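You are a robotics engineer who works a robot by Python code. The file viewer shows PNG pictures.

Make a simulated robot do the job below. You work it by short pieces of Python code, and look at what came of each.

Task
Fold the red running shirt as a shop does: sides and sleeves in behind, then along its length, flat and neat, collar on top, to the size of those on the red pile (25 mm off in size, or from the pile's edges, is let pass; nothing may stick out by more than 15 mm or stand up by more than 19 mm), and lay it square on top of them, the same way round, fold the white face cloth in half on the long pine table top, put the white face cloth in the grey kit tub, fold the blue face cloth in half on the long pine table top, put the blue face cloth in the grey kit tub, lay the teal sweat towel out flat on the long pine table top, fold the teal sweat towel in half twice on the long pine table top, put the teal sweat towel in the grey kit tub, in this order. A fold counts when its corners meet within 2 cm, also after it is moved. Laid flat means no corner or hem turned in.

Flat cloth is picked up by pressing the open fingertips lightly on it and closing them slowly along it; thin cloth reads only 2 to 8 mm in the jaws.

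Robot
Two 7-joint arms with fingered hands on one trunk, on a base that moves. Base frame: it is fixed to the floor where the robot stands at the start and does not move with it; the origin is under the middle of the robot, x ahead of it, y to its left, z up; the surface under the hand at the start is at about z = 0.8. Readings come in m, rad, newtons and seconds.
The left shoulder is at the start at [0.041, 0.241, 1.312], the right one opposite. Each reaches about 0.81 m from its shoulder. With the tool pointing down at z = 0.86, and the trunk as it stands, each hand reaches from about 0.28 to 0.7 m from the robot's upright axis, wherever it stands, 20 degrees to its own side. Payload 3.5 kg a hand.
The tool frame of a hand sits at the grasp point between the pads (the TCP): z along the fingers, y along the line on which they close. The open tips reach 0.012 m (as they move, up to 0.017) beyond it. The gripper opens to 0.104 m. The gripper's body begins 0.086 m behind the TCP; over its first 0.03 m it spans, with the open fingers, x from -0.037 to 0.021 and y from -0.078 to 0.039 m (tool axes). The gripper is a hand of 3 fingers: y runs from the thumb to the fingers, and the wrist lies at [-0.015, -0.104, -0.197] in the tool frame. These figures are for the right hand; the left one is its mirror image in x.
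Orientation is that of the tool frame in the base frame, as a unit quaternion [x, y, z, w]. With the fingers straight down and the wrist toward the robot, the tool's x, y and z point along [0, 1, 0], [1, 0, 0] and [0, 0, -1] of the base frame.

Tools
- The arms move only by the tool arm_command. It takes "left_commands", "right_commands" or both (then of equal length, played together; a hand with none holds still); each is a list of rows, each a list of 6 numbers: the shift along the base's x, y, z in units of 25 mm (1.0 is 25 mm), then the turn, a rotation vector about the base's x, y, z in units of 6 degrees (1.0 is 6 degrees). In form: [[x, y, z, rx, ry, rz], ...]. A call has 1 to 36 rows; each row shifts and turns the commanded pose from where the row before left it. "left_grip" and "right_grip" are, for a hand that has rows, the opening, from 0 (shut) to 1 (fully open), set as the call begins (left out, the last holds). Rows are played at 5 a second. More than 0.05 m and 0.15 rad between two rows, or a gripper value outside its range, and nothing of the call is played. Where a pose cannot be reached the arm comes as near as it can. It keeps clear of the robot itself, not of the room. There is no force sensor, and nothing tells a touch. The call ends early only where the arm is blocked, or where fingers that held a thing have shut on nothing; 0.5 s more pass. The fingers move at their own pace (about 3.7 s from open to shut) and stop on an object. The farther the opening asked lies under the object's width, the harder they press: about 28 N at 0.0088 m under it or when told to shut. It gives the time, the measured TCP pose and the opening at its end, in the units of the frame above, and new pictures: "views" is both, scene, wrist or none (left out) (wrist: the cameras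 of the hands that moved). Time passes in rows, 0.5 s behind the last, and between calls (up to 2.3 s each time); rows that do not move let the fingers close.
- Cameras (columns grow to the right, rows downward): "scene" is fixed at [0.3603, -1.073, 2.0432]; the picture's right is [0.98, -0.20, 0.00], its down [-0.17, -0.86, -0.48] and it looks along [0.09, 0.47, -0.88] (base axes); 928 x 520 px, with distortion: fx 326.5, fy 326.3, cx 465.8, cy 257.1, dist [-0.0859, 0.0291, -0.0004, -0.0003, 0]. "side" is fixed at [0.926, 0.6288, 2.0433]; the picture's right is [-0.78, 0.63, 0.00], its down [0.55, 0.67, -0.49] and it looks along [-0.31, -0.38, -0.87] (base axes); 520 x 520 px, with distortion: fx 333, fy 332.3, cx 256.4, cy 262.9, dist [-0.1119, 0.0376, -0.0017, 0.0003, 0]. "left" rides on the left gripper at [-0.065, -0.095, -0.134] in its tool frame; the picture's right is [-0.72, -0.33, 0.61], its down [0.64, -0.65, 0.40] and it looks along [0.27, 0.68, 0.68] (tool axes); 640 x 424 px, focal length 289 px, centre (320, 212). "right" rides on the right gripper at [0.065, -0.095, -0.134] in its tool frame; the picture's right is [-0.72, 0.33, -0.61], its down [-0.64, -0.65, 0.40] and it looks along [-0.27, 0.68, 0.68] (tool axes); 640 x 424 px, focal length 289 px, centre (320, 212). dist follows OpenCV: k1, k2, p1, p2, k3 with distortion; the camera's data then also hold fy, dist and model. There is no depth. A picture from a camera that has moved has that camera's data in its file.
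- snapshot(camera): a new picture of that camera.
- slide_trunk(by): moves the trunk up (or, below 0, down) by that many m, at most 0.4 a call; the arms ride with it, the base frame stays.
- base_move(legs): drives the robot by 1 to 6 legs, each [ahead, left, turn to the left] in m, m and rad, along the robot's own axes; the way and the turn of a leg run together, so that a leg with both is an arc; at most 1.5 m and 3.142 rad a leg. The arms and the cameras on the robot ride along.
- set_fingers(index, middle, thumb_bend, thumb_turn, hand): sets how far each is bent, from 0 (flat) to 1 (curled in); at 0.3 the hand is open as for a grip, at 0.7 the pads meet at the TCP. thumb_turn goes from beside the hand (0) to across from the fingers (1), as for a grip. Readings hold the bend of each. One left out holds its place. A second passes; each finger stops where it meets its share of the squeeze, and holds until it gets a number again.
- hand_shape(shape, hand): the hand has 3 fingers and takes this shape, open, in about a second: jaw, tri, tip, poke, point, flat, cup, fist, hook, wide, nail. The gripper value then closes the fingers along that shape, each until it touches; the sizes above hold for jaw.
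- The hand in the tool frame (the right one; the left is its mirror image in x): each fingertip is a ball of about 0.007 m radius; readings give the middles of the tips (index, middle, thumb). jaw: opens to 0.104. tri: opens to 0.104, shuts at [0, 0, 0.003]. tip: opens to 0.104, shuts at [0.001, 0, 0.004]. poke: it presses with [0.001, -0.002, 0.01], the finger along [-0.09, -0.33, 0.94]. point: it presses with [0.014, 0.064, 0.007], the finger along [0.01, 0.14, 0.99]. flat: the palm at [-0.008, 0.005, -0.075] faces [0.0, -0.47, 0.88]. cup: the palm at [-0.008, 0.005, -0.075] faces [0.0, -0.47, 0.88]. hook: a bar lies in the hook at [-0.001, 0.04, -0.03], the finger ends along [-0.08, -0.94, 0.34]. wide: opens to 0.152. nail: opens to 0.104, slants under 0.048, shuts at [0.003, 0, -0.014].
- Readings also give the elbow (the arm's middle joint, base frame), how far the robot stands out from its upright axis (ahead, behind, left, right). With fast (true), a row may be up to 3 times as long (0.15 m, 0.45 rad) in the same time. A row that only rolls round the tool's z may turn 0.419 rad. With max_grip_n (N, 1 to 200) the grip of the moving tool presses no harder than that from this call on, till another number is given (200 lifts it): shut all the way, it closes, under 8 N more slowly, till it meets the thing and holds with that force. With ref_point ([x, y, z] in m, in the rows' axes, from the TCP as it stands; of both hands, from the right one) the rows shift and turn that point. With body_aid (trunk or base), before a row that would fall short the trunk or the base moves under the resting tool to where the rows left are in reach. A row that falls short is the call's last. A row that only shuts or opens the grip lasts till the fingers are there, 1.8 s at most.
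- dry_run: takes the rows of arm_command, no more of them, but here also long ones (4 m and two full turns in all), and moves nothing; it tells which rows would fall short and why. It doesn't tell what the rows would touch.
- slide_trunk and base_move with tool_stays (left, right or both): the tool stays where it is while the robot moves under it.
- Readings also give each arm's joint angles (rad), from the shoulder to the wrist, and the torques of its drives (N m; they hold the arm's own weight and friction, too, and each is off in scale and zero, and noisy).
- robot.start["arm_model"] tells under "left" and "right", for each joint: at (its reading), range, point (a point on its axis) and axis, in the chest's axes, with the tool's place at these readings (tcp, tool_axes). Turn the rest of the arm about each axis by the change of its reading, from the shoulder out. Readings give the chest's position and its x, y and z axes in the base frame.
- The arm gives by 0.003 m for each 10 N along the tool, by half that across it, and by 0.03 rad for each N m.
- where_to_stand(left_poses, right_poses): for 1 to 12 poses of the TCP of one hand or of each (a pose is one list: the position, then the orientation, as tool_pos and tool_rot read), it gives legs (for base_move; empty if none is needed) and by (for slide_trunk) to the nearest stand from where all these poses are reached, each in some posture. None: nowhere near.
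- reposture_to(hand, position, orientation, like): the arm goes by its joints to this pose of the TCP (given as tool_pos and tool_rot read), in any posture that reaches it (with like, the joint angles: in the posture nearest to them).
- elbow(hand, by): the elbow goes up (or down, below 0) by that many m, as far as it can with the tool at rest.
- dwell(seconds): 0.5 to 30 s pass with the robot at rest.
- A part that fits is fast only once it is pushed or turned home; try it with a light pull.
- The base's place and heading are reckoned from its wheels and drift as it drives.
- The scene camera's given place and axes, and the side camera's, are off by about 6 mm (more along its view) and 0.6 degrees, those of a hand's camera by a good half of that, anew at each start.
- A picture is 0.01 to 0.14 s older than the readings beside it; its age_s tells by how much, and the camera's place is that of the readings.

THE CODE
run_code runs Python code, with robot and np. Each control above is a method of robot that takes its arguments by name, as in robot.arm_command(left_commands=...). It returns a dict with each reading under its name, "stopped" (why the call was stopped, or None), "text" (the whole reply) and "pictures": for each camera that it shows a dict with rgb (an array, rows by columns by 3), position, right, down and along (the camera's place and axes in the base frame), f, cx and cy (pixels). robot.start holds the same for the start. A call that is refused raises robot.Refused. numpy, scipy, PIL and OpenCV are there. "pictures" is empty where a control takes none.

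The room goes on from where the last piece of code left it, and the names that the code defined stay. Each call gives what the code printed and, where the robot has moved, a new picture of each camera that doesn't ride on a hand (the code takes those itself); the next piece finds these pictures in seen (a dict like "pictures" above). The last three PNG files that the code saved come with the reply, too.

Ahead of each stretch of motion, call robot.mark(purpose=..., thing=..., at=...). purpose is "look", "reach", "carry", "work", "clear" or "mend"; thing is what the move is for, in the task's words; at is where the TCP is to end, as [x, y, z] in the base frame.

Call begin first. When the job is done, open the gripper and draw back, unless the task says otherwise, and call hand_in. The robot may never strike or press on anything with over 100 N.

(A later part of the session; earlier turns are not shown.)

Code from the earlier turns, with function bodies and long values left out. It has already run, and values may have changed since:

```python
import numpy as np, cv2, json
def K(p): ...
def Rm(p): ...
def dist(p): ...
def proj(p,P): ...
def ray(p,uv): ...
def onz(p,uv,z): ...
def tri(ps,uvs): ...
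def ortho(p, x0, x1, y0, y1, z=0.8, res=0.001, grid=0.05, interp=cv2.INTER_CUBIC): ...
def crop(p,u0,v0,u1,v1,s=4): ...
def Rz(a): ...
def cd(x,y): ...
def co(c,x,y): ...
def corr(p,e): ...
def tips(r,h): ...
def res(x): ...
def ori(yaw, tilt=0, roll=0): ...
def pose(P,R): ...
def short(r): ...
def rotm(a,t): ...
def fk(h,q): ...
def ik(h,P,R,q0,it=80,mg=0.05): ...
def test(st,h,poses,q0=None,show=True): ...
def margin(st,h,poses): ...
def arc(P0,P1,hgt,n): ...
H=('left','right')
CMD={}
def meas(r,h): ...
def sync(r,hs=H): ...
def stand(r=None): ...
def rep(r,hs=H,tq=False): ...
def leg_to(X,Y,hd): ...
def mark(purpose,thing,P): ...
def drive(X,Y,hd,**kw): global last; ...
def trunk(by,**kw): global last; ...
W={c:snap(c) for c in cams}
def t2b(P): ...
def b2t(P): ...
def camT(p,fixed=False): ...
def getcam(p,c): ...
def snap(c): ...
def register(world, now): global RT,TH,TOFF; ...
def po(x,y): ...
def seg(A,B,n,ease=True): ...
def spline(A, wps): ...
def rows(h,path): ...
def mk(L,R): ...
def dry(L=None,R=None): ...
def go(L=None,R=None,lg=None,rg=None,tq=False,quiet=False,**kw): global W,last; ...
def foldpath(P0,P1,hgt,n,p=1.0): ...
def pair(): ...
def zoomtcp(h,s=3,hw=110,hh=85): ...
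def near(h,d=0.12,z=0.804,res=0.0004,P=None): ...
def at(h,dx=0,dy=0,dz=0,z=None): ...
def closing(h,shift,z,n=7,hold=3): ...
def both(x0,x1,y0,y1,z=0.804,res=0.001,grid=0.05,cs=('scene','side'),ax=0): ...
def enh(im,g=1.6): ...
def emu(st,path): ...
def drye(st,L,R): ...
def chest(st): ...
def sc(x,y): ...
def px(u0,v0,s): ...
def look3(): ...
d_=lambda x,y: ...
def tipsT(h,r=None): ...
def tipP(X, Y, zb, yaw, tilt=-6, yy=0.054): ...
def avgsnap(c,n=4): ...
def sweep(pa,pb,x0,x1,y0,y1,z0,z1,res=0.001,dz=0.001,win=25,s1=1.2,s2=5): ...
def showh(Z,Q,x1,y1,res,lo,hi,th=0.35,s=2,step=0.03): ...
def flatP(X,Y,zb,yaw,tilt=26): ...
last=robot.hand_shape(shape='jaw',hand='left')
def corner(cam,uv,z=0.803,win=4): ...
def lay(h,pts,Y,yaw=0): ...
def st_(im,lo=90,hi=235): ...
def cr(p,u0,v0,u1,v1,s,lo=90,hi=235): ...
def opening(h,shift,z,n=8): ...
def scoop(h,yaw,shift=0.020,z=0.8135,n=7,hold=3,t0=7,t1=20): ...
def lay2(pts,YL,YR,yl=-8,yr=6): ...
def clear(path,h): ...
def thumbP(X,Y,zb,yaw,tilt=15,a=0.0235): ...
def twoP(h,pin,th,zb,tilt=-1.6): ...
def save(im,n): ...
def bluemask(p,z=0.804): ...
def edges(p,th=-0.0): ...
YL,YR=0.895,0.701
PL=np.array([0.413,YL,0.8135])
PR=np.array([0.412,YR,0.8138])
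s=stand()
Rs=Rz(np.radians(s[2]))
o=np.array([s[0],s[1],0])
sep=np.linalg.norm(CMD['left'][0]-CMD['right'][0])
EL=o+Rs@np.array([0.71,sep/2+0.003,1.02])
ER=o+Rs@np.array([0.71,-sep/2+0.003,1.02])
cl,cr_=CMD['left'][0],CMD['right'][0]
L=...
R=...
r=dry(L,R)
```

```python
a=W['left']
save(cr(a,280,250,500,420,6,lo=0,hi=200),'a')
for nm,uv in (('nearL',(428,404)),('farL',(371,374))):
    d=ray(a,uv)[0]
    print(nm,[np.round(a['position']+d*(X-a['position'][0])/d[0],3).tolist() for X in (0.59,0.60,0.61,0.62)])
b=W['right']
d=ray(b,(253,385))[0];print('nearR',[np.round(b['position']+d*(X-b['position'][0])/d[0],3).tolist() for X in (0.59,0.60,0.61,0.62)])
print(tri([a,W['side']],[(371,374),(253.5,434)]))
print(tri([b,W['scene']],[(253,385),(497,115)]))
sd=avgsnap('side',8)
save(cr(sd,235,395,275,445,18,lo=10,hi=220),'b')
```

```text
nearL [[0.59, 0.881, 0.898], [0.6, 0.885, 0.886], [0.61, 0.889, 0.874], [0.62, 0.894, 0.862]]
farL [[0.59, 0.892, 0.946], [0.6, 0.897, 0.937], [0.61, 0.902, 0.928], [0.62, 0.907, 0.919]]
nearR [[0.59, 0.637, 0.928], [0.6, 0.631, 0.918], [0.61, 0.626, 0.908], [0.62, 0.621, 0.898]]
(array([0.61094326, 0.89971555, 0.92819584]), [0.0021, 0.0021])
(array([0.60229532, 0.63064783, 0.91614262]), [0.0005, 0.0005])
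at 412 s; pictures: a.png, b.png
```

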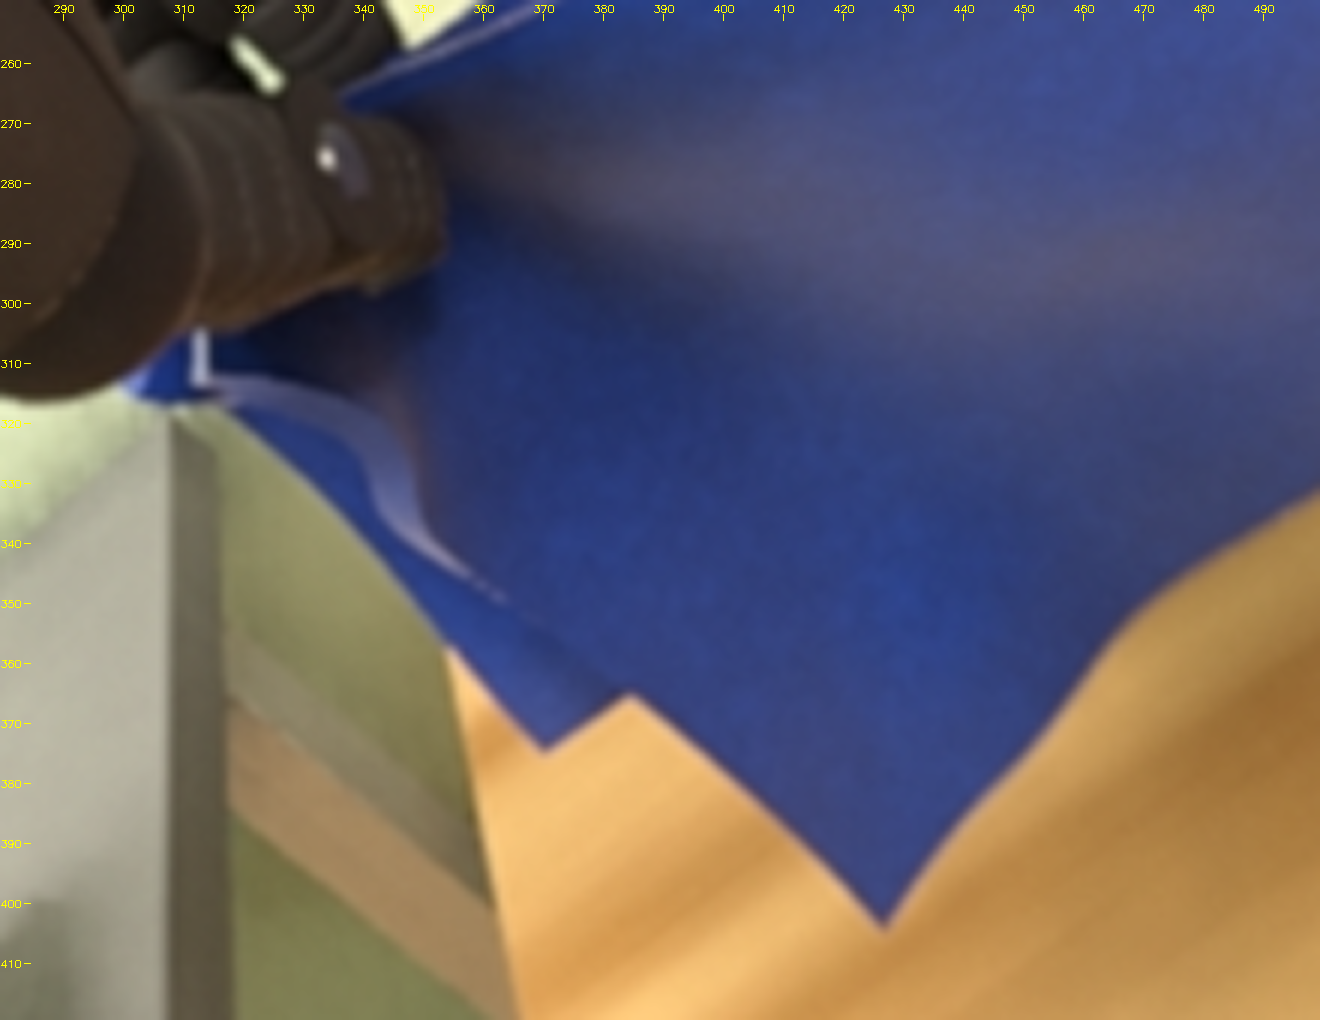

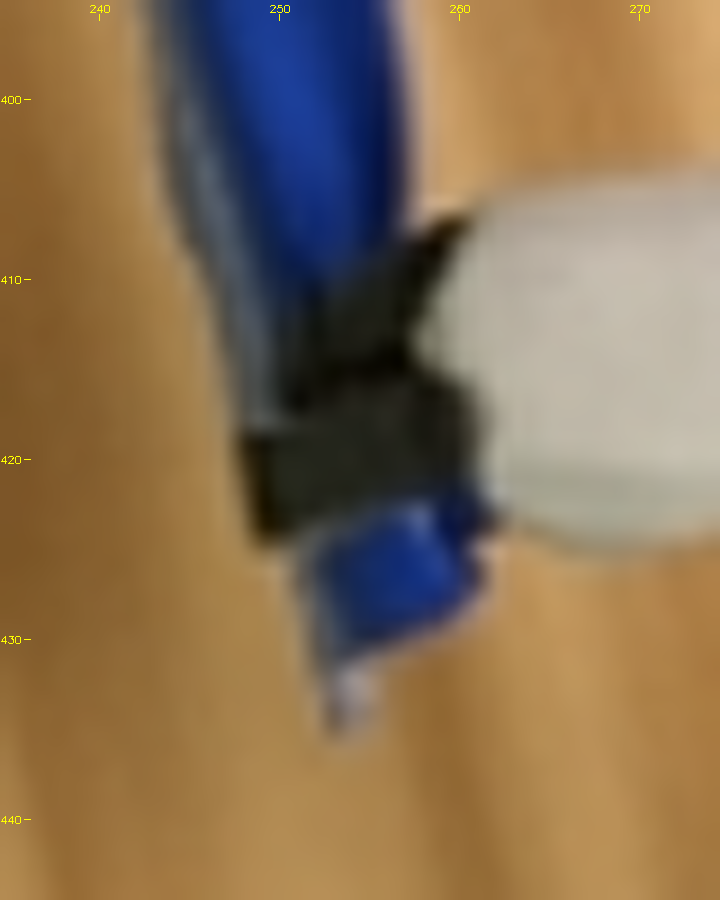

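```python
d=ray(a,(427,404.5))[0]
Xs=np.arange(0.56,0.625,0.01)
P=np.array([a['position']+d*(X-a['position'][0])/d[0] for X in Xs])
sc=avgsnap('scene',8)
print(np.c_[P,proj(sd,P),proj(sc,P)].round(3))
d2=ray(a,(370.5,375))[0];P2=np.array([a['position']+d2*(X-a['position'][0])/d2[0] for X in Xs])
print(np.c_[P2,proj(sd,P2),proj(sc,P2)].round(3))
print(proj(sd,tips(last,'left')),proj(sc,tips(last,'left')),proj(sc,tips(last,'right')))
save(cr(sc,485,62,515,120,16,lo=0,hi=160),'a')
save(cr(sd,240,405,270,440,26,lo=0,hi=200),'b')
b=avgsnap('right',6)
save(cr(b,0,0,160,140,7,lo=0,hi=170),'c')
```

```text
[[  0.56    0.868   0.934 266.984 419.02  496.104  84.977]
 [  0.57    0.873   0.922 264.229 421.689 497.81   86.669]
 [  0.58    0.877   0.91  261.514 424.314 499.496  88.342]
 [  0.59    0.881   0.898 258.841 426.896 501.162  89.996]
 [  0.6     0.886   0.886 256.207 429.435 502.808  91.631]
 [  0.61    0.89    0.874 253.613 431.933 504.434  93.249]
 [  0.62    0.894   0.862 251.057 434.39  506.041  94.849]]
[[  0.56    0.877   0.972 268.187 421.052 496.833  77.784]
 [  0.57    0.882   0.963 265.408 423.981 498.621  78.968]
 [  0.58    0.887   0.954 262.655 426.877 500.391  80.142]
 [  0.59    0.892   0.945 259.93  429.74  502.143  81.305]
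 [  0.6     0.897   0.937 257.231 432.57  503.878  82.457]
 [  0.61    0.903   0.928 254.558 435.369 505.596  83.6  ]
 [  0.62    0.908   0.919 251.912 438.136 507.298  84.732]]
[[252.92721673 415.00061533]
 [254.59886033 421.07280153]
 [258.02086535 416.10454978]] [[503.93039841  73.22215295]
 [504.33763048  71.81693653]
 [501.52985047  73.69577507]] [[498.85308674  92.27369857]
 [498.21472772  94.70776339]
 [495.93610726  94.42558015]]
at 412 s; pictures: a.png, b.png, c.png
```

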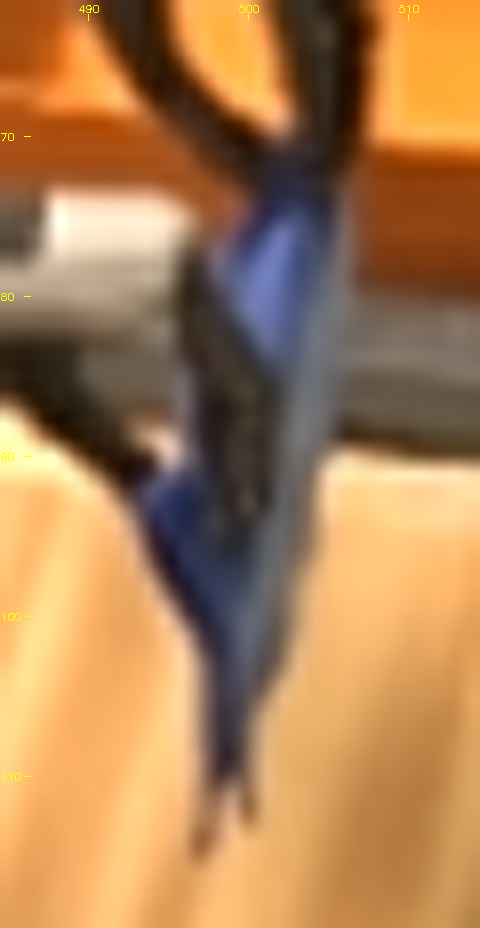

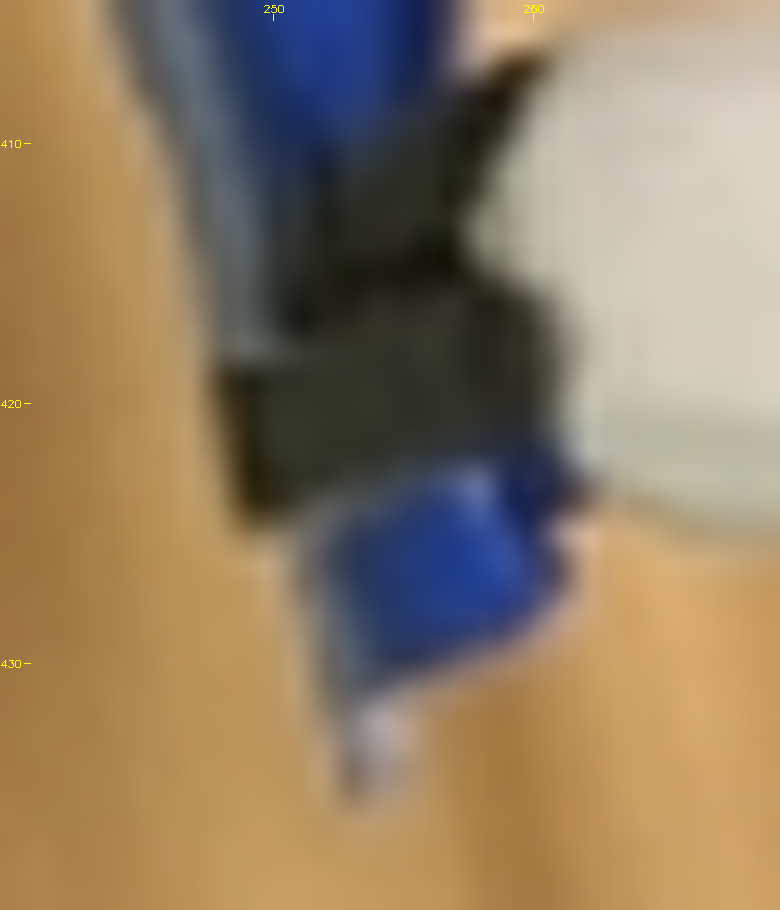

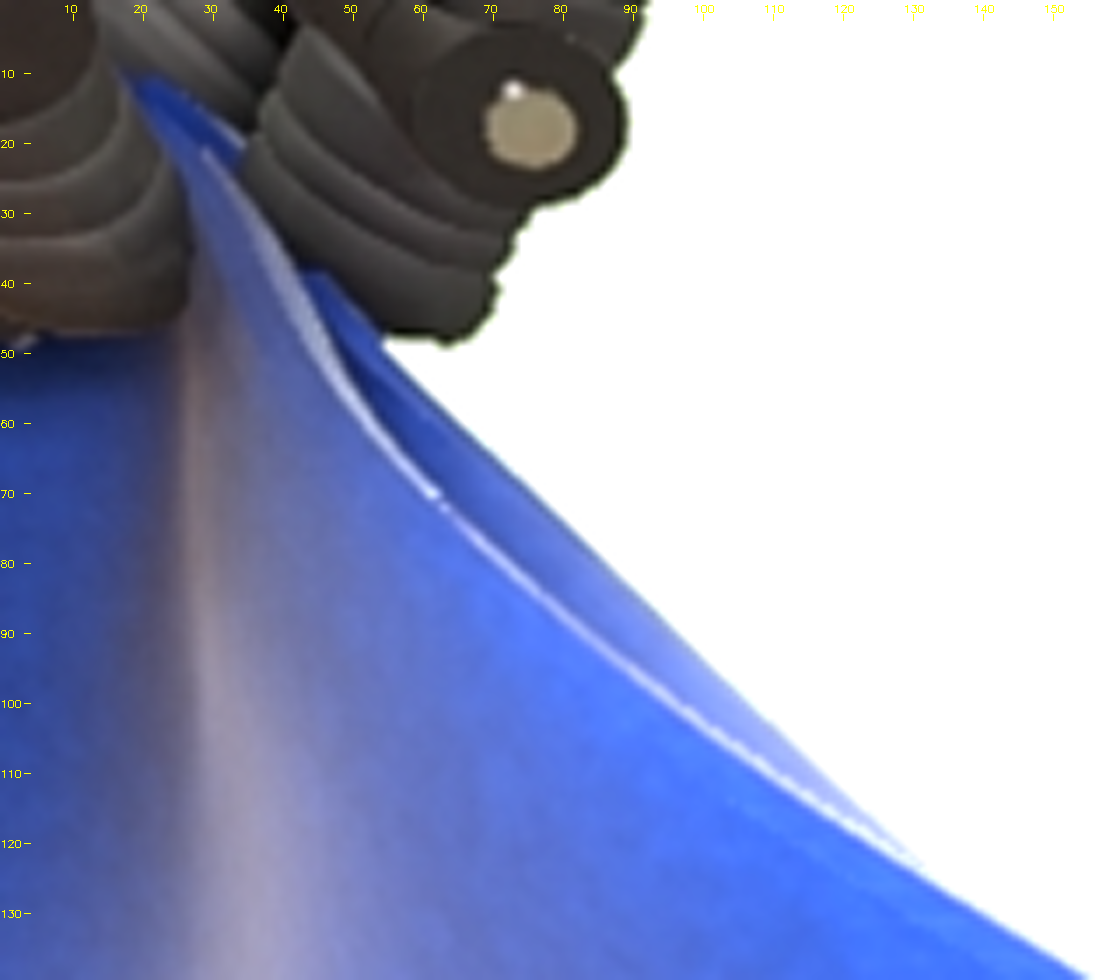

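```python
mark('carry','blue face cloth',(0.76,-0.72,1.02))
print(leg_to(0.05,-0.62,0))
drive(0.05,-0.62,0)
for c in ('left','right','side','scene'): W[c]=avgsnap(c,3)
save(np.concatenate([W['left']['rgb'],W['right']['rgb']],1),'a')
save(np.concatenate([ortho(W[c],0.62,1.04,-0.98,-0.36,0.879,0.0007,grid=0.05) for c in ('left','right')],1),'b')
save(ortho(W['scene'],0.55,1.04,-0.98,-0.36,0.879,0.0007,grid=0.05),'c')
```

```text
[0.180760116779067, -1.39221130334464, 0.020058628722854466]
t 419.2 stopped None stand [ 0.044 -0.648 -0.806 -0.186]
  left [ 0.7499 -0.5584  1.0203] d(mm) [0. 0. 0.] drot [0. 0. 0.] w 0.0 tipz [1.012  1.01   1.0038] q [ 1.61  0.51 -1.31  1.63  0.38 -1.12  1.16]
  right [ 0.7472 -0.7488  1.0205] d(mm) [0. 0. 0.] drot [0. 0. 0.] w 0.0 tipz [1.0127 1.0113 1.0045] q [ 1.47  0.46 -1.12  1.63  0.32 -1.16  1.01]
at 421 s; pictures: scene, side, a.png, b.png, c.png
```

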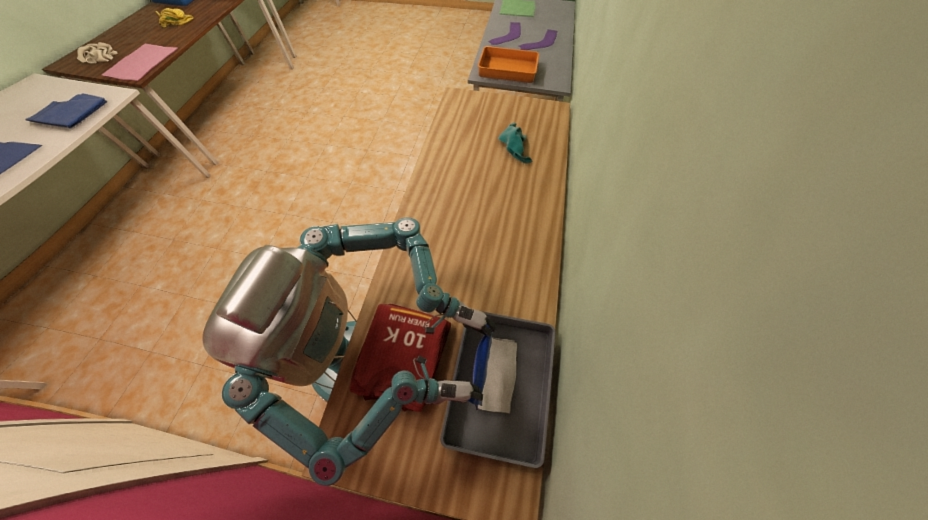

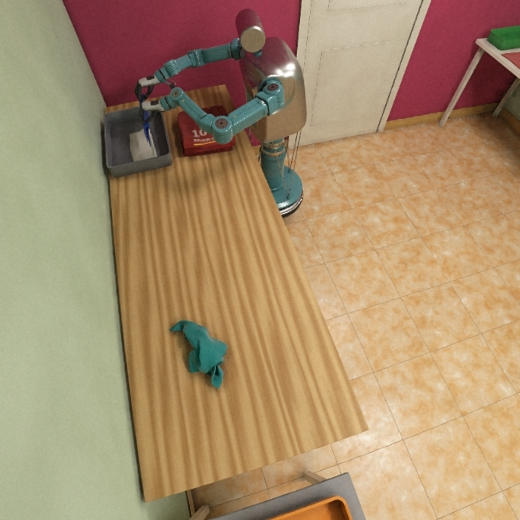

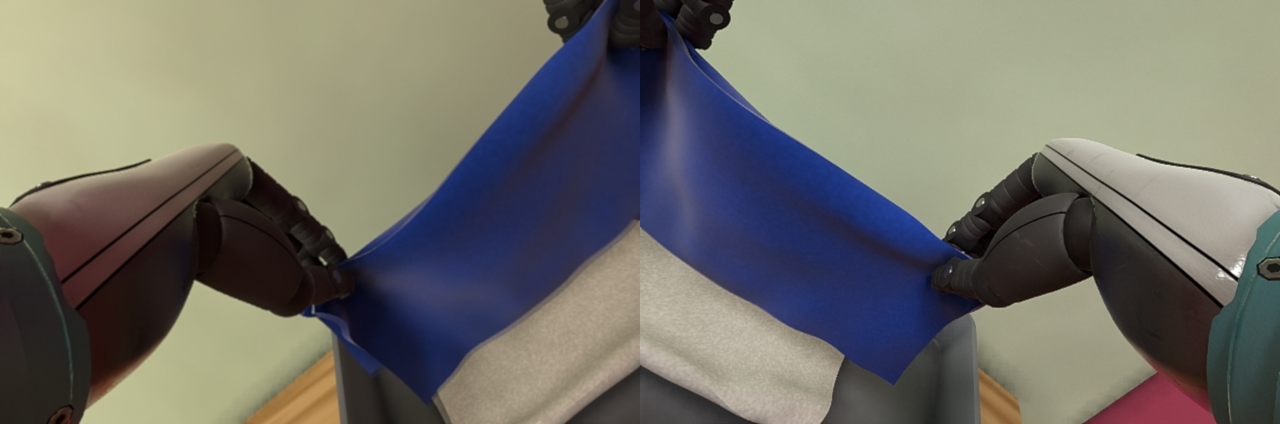

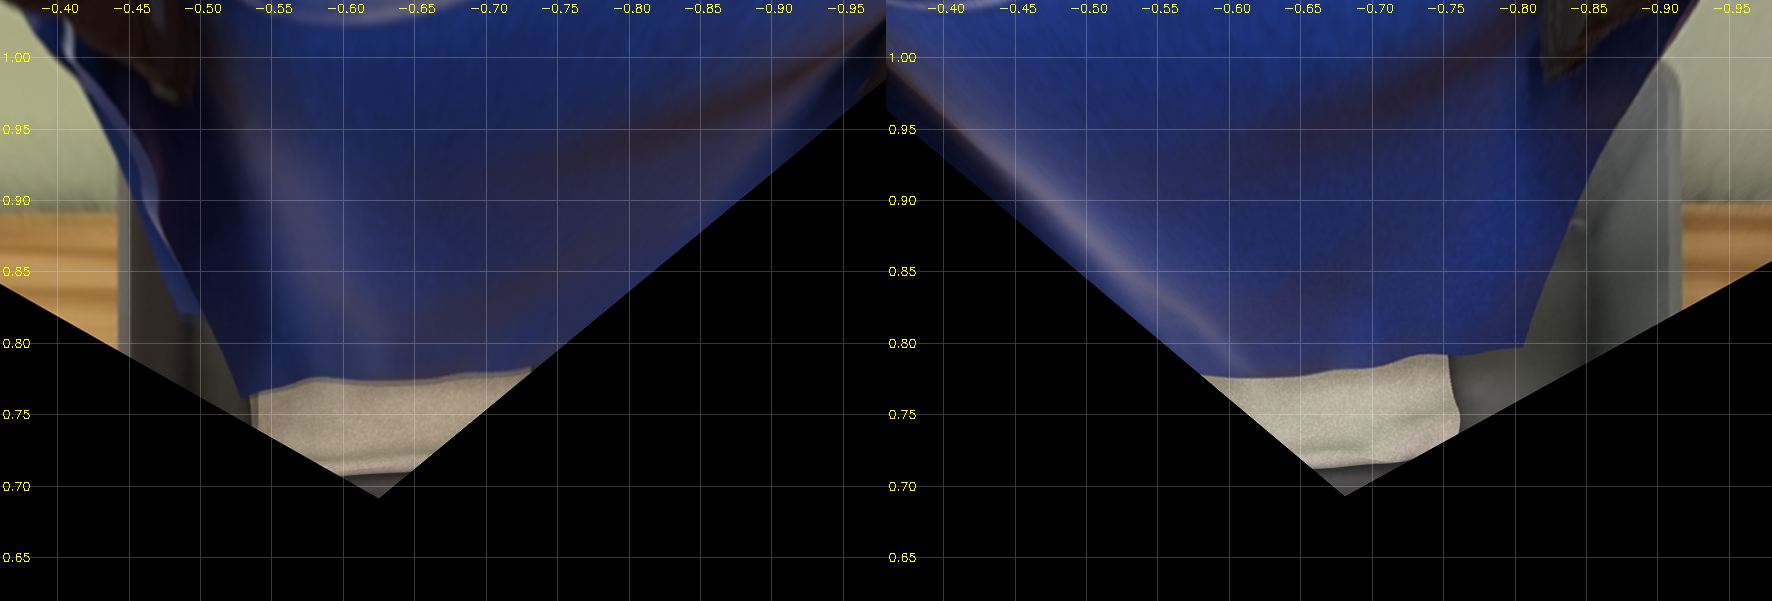

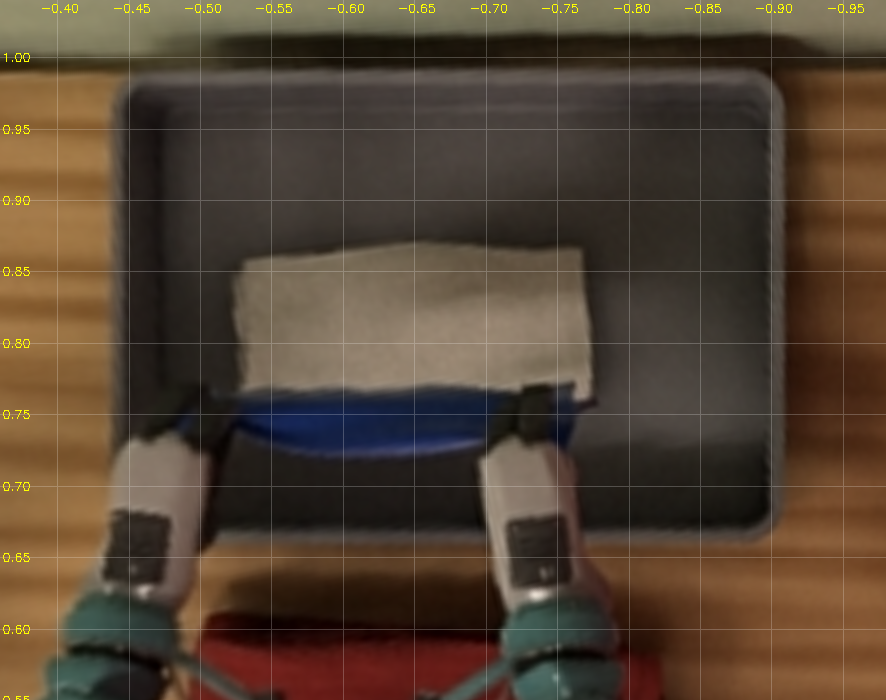

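```python
save(np.concatenate([ortho(W[c],0.70,0.86,-0.80,-0.48,0.812,0.0004,grid=0.01) for c in ('left','right')],1),'b')
```

```text
at 421 s; pictures: b.png
```

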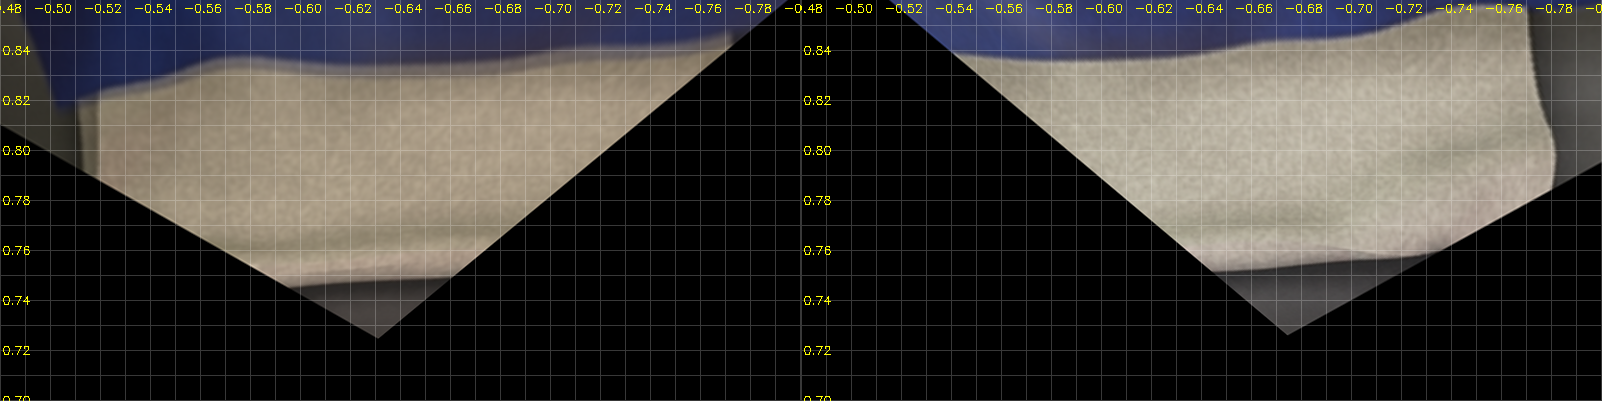

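```python
register([(0.8,-0.5),(0.8,-0.8)],[(0.803,-0.5068),(0.803,-0.8068)])
print(stand(),CMD['left'][0],CMD['right'][0])
YL,YR=-0.543,-0.737
for X in (0.872,0.88,0.89):
    print(X,margin(stand(),'left',[(np.array([X,YL,0.948]),ori(-5,44))]),margin(stand(),'right',[(np.array([X,YR,0.948]),ori(5,44))]))
L,R=lay2([(0.845,0.995,40,5),(0.882,0.948,44,5)],YL,YR,-5,5)
r=dry(L,R)
```

```text
reg 0.0 [ 0.003  -0.0068  0.    ] res [[0.0, 0.0], [0.0, -0.0]]
(np.float64(0.04131427217813602), np.float64(-0.6412703048838047), np.float64(-0.8055000915609553), -0.18579999999999997) [ 0.74692606 -0.55162514  1.0203    ] [ 0.74417719 -0.7420444   1.0205    ]
0.872 0.02397468996176 0.01650010954673853
0.88 0.016274095625287255 0.008805599022363109
0.89 0.006636782773982608 -0.000824187479128824
every row is in reach
left fingertips at the last pose, as now bent (base frame): [[0.622, -0.84, 0.948], [0.629, -0.824, 0.946], [0.614, -0.83, 0.938]]
right fingertips at the last pose, as now bent (base frame): [[0.557, -1.008, 0.949], [0.551, -1.025, 0.947], [0.544, -1.011, 0.939]]
at 421 s; pictures: scene, side
```

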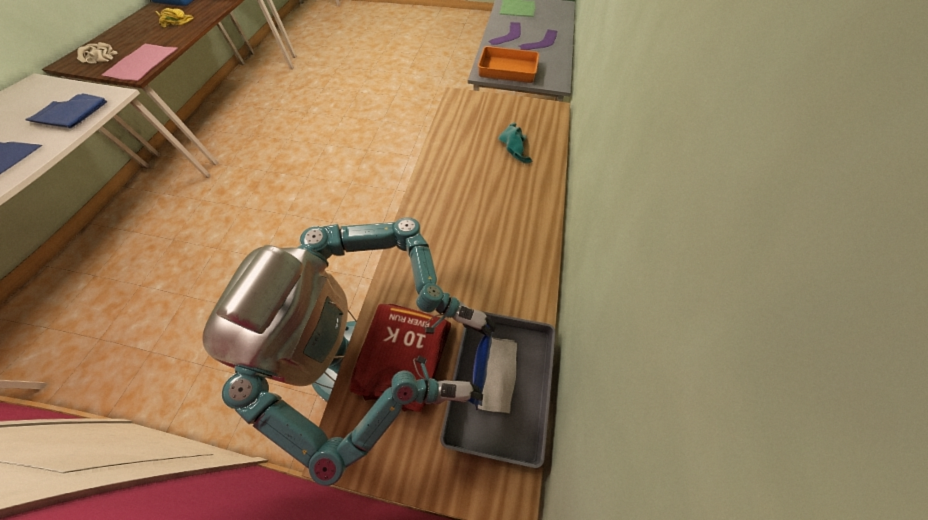

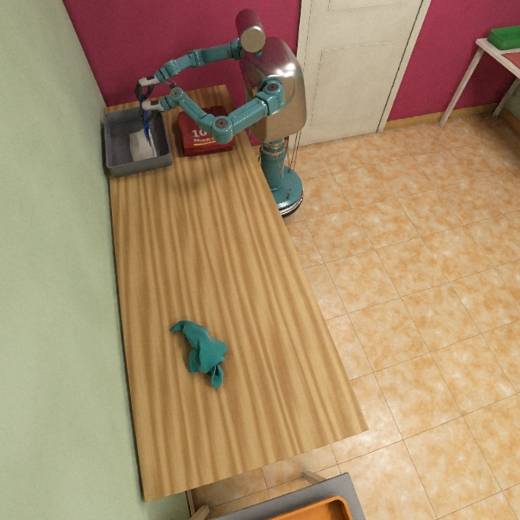

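```python
mark('carry','blue face cloth',R[-1][0])
go(L,R,tq=True,views='wrist')
for c in ('left','right','side','scene'): W[c]=avgsnap(c,4)
save(np.concatenate([W['left']['rgb'],W['right']['rgb']],1),'a')
save(cr(W['scene'],470,310,550,430,8,lo=0,hi=160),'b')
save(cr(W['side'],100,90,170,180,10,lo=0,hi=170),'c')
```

```text
t 424.6 stopped None stand [ 0.041 -0.641 -0.806 -0.185]
  left [ 0.8825 -0.5426  0.9487] d(mm) [0.5 0.4 0.7] drot [0.  0.3 0.1] w 0.0 tipz [0.9416 0.9401 0.9307] q [ 1.47  0.16 -1.26  0.75 -0.13 -0.49  1.36]
    tq [24.44, 0.26, 4.66, 1.34, -0.51, -0.15, 0.03] tips [[-0.006, 0.0042, 0.0042], [0.0116, 0.0025, 0.0046], [-0.0013, -0.012, 0.0037]] bend [0.7, 0.71, 0.67, 1.0]
  right [ 0.8818 -0.7373  0.9475] d(mm) [-0.2 -0.3 -0.5] drot [0.3 0.3 0.1] w 0.0 tipz [0.9414 0.9405 0.9305] q [ 1.42  0.07 -1.06  0.67 -0.2  -0.43  1.21]
    tq [16.09, 0.52, 2.98, 2.66, -0.4, -0.02, -0.04] tips [[0.0073, 0.0066, 0.0051], [-0.0109, 0.0048, 0.0045], [-0.0004, -0.0095, 0.0047]] bend [0.68, 0.7, 0.7, 1.0]
at 425 s; pictures: scene, side, a.png, b.png, c.png
```

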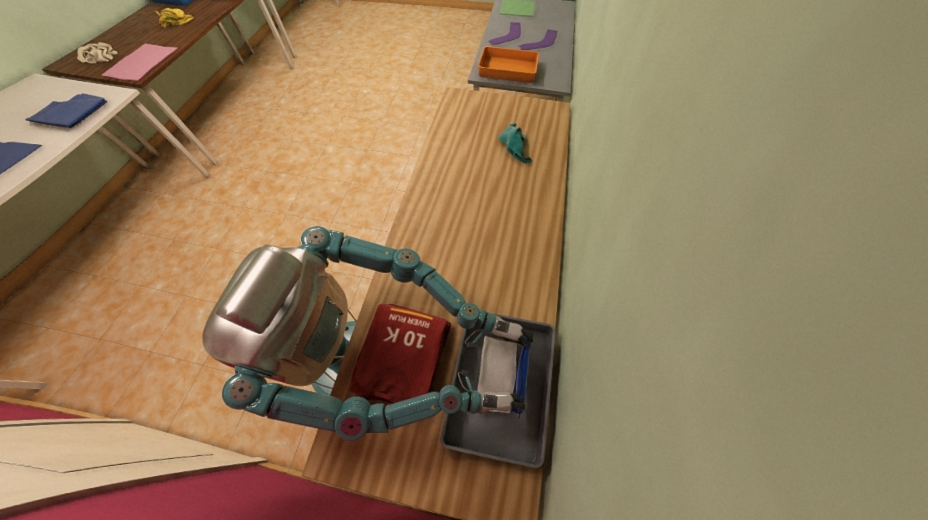

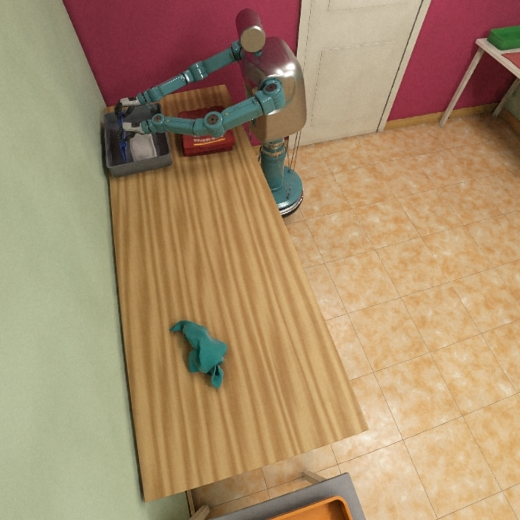

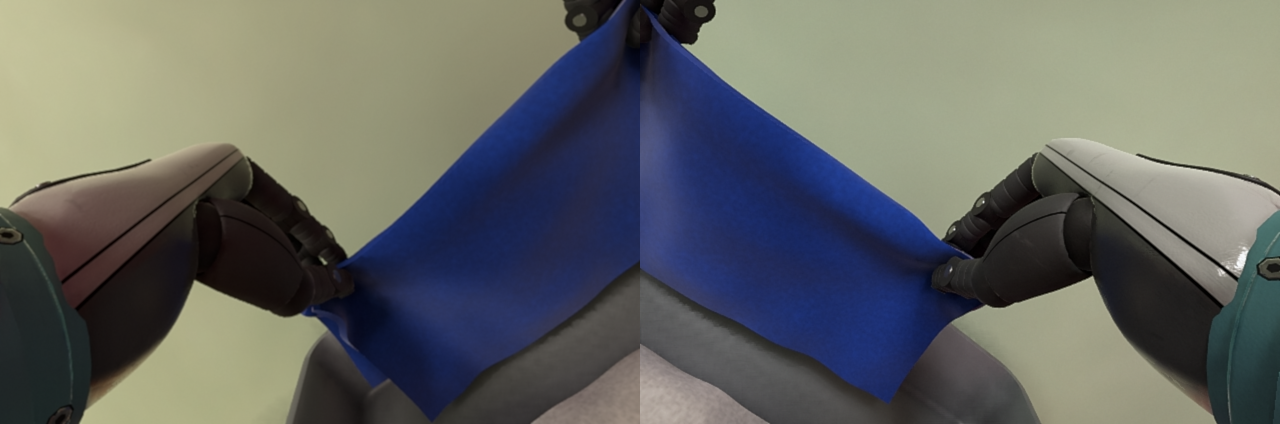

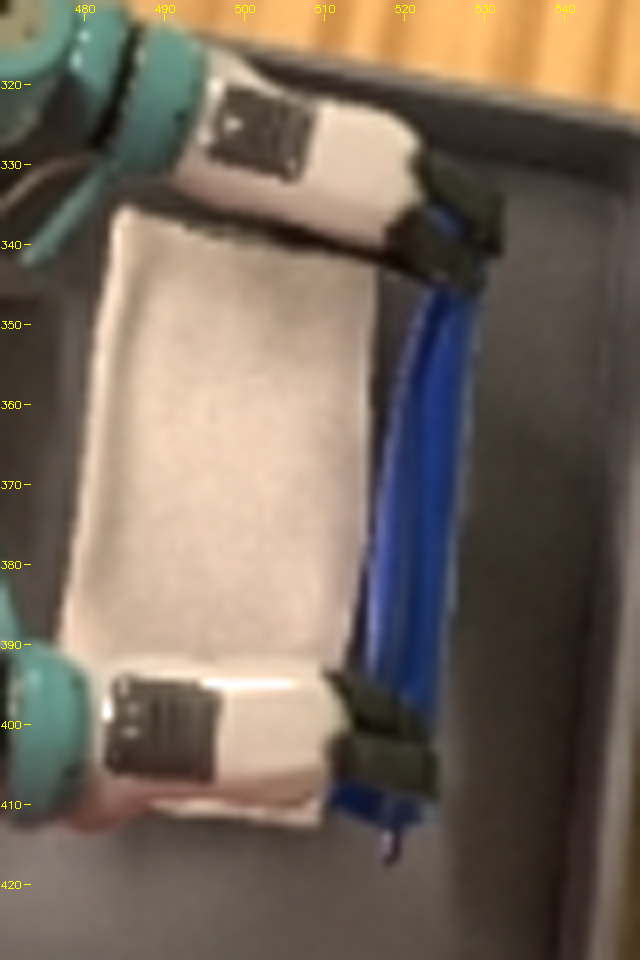

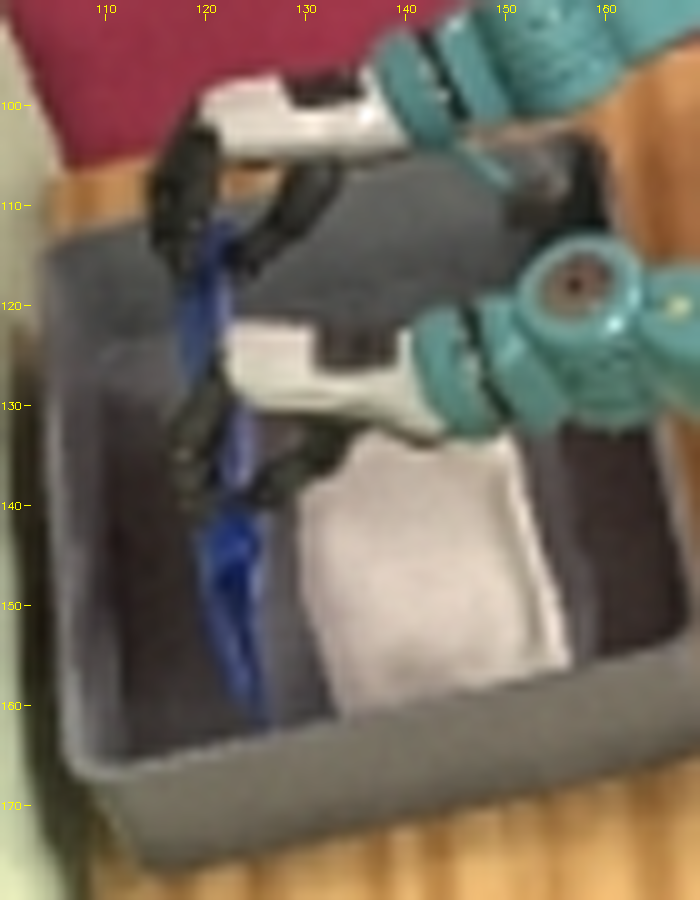

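```python
a=W['left'];b=W['right']
for nm,c,uv in (('nearL',a,(434,421)),('farL',a,(375,389)),('nearR',b,(251,403)),('midL',a,(560,320)),('midR',b,(80,312))):
    d=ray(c,uv)[0];P=np.array([c['position']+d*(X-c['position'][0])/d[0] for X in (0.875,0.885,0.895,0.905,0.915)])
    print(nm);print(np.c_[P,proj(W['side'],P),proj(W['scene'],P)].round(3))
print(proj(W['side'],tips(last,'left')),proj(W['side'],tips(last,'right')))
```

```text
nearL
[[ 8.75000e-01 -5.28000e-01  8.38000e-01  1.30165e+02  1.58043e+02
   5.19674e+02  3.45577e+02]
 [ 8.85000e-01 -5.24000e-01  8.29000e-01  1.28875e+02  1.60223e+02
   5.22137e+02  3.45616e+02]
 [ 8.95000e-01 -5.20000e-01  8.21000e-01  1.27593e+02  1.62392e+02
   5.24564e+02  3.45653e+02]
 [ 9.05000e-01 -5.16000e-01  8.12000e-01  1.26318e+02  1.64553e+02
   5.26955e+02  3.45690e+02]
 [ 9.15000e-01 -5.12000e-01  8.03000e-01  1.25052e+02  1.66703e+02
   5.29311e+02  3.45725e+02]]
farL
[[ 8.75000e-01 -5.14000e-01  8.75000e-01  1.28153e+02  1.54494e+02
   5.21630e+02  3.39268e+02]
 [ 8.85000e-01 -5.09000e-01  8.68000e-01  1.26710e+02  1.56508e+02
   5.24259e+02  3.38958e+02]
 [ 8.95000e-01 -5.04000e-01  8.62000e-01  1.25271e+02  1.58518e+02
   5.26856e+02  3.38650e+02]
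 [ 9.05000e-01 -4.99000e-01  8.55000e-01  1.23838e+02  1.60525e+02
   5.29420e+02  3.38345e+02]
 [ 9.15000e-01 -4.94000e-01  8.49000e-01  1.22409e+02  1.62528e+02
   5.31953e+02  3.38043e+02]]
nearR
[[  0.875  -0.762   0.864 125.509 126.912 511.463 412.143]
 [  0.885  -0.767   0.857 124.101 127.853 513.96  414.366]
 [  0.895  -0.772   0.85  122.704 128.786 516.438 416.571]
 [  0.905  -0.776   0.842 121.319 129.713 518.898 418.759]
 [  0.915  -0.781   0.835 119.946 130.633 521.339 420.929]]
midL
[[  0.875  -0.62    0.848 128.292 145.467 516.662 370.174]
 [  0.885  -0.622   0.839 126.922 146.86  519.062 371.603]
 [  0.895  -0.624   0.831 125.562 148.244 521.437 373.017]
 [  0.905  -0.625   0.823 124.213 149.618 523.787 374.415]
 [  0.915  -0.627   0.815 122.876 150.982 526.112 375.798]]
midR
[[  0.875  -0.657   0.853 127.492 140.427 515.446 380.385]
 [  0.885  -0.655   0.845 126.167 142.218 518.045 380.706]
 [  0.895  -0.653   0.837 124.85  144.    520.611 381.021]
 [  0.905  -0.651   0.829 123.541 145.775 523.143 381.331]
 [  0.915  -0.649   0.821 122.239 147.542 525.644 381.637]]
[[120.46650861 139.30298976]
 [120.66711208 141.77522434]
 [123.53024912 141.2304065 ]] [[118.1856221  118.13782456]
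 [118.07583265 116.25778323]
 [120.84779582 118.46312573]]
at 425 s; pictures: none, as the robot has not moved
```

```python
YL,YR=-0.551,-0.745
L,R=lay2([(0.852,0.947,42,3),(0.838,0.932,41,2),(0.837,0.910,40,3)],YL,YR,-5,5)
print(clear(L,'left'),clear(R,'right'))
mark('carry','blue face cloth',R[-1][0])
go(L,R,views='wrist')
for c in ('left','right','side','scene'): W[c]=avgsnap(c,4)
save(np.concatenate([W['left']['rgb'],W['right']['rgb']],1),'a')
save(cr(W['scene'],470,310,550,430,8,lo=0,hi=160),'b')
save(cr(W['side'],100,90,170,180,10,lo=0,hi=170),'c')
```

```text
0.050759332974878106 0.050759332974878106
t 427.2 stopped None stand [ 0.041 -0.641 -0.806 -0.185]
  left [ 0.837  -0.5508  0.9109] d(mm) [0.  0.2 0.9] drot [-0.  -0.2  0. ] w 0.0 tipz [0.9034 0.902  0.8933] q [ 1.38  0.28 -1.3   1.06 -0.1  -0.68  1.36]
  right [ 0.837  -0.745   0.9101] d(mm) [-0.   0.   0.1] drot [ 0.  -0.   0.1] w 0.0 tipz [0.9034 0.9027 0.8934] q [ 1.3   0.24 -1.11  1.04 -0.12 -0.63  1.18]
at 427 s; pictures: scene, side, a.png, b.png, c.png
```

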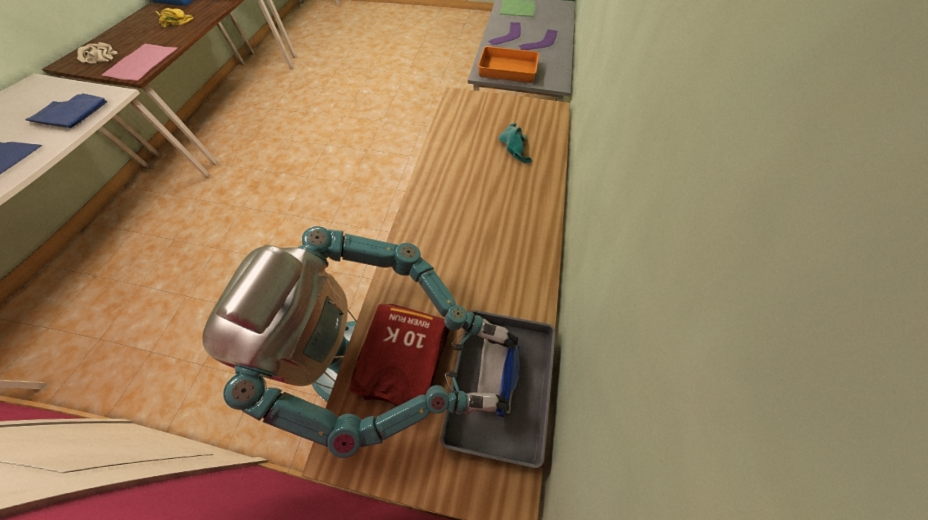

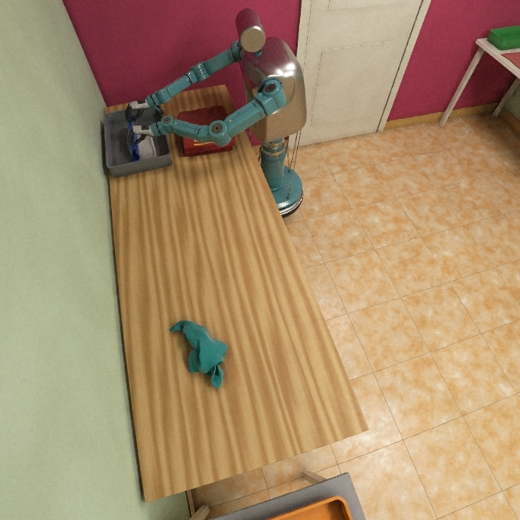

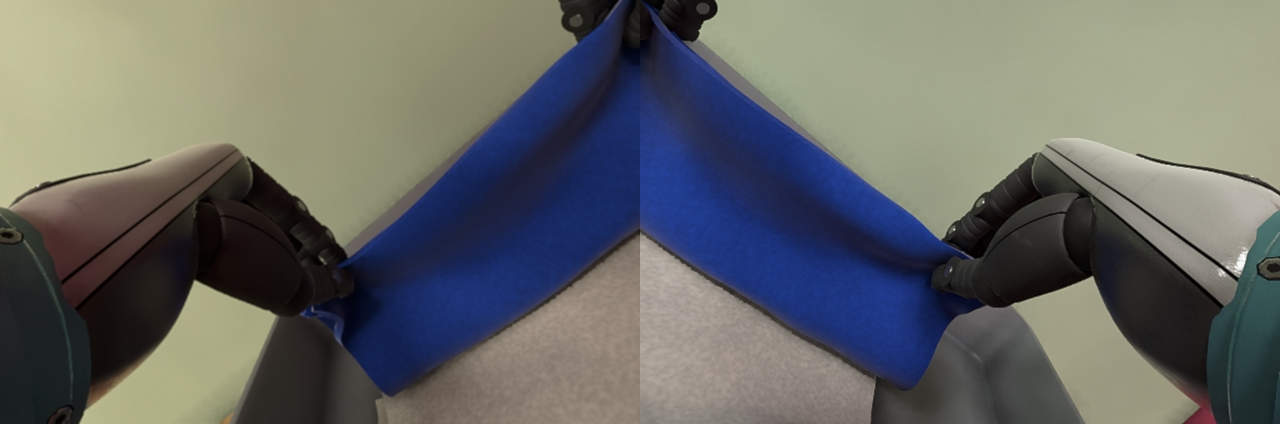

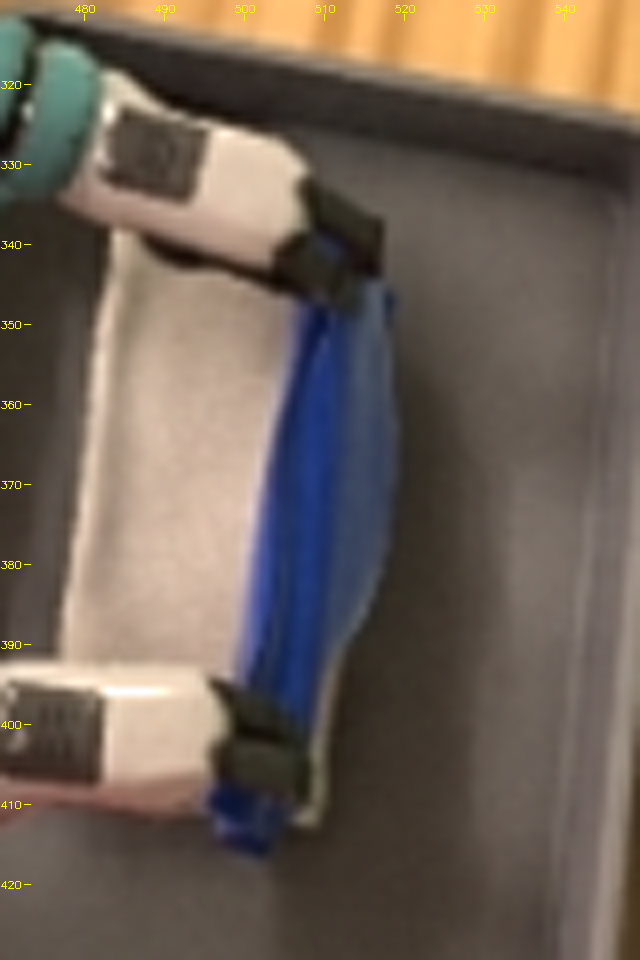

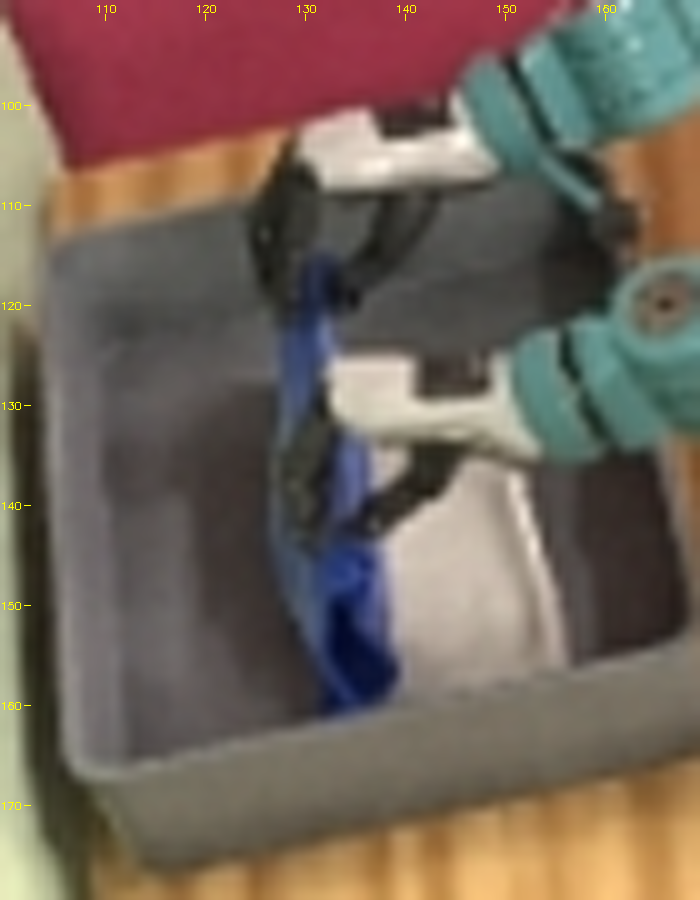

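```python
sc=avgsnap('scene',10);sd=avgsnap('side',10)
o=ortho(sc,0.76,0.92,-0.82,-0.46,0.816,0.0003,grid=0.02)
save(st_(o,0,150),'a')
save(cr(sd,120,135,150,168,26,lo=0,hi=170),'b')
print(onz(sc,[(518.5,347),(517,344),(503,416.5)],0.816))
print(onz(sd,[(131.5,160),(135,160)],0.816))
a=avgsnap('left',6);b=avgsnap('right',6)
save(np.concatenate([cr(a,300,290,420,424,6,lo=0,hi=150),cr(b,220,290,340,424,6,lo=0,hi=150)],1),'c')
```

```text
[[ 0.8737668  -0.52848202  0.816     ]
 [ 0.86670399 -0.51829877  0.816     ]
 [ 0.8537429  -0.77814766  0.816     ]]
[[ 0.87397857 -0.53742622  0.816     ]
 [ 0.85561005 -0.53129815  0.816     ]]
at 427 s; pictures: a.png, b.png, c.png
```

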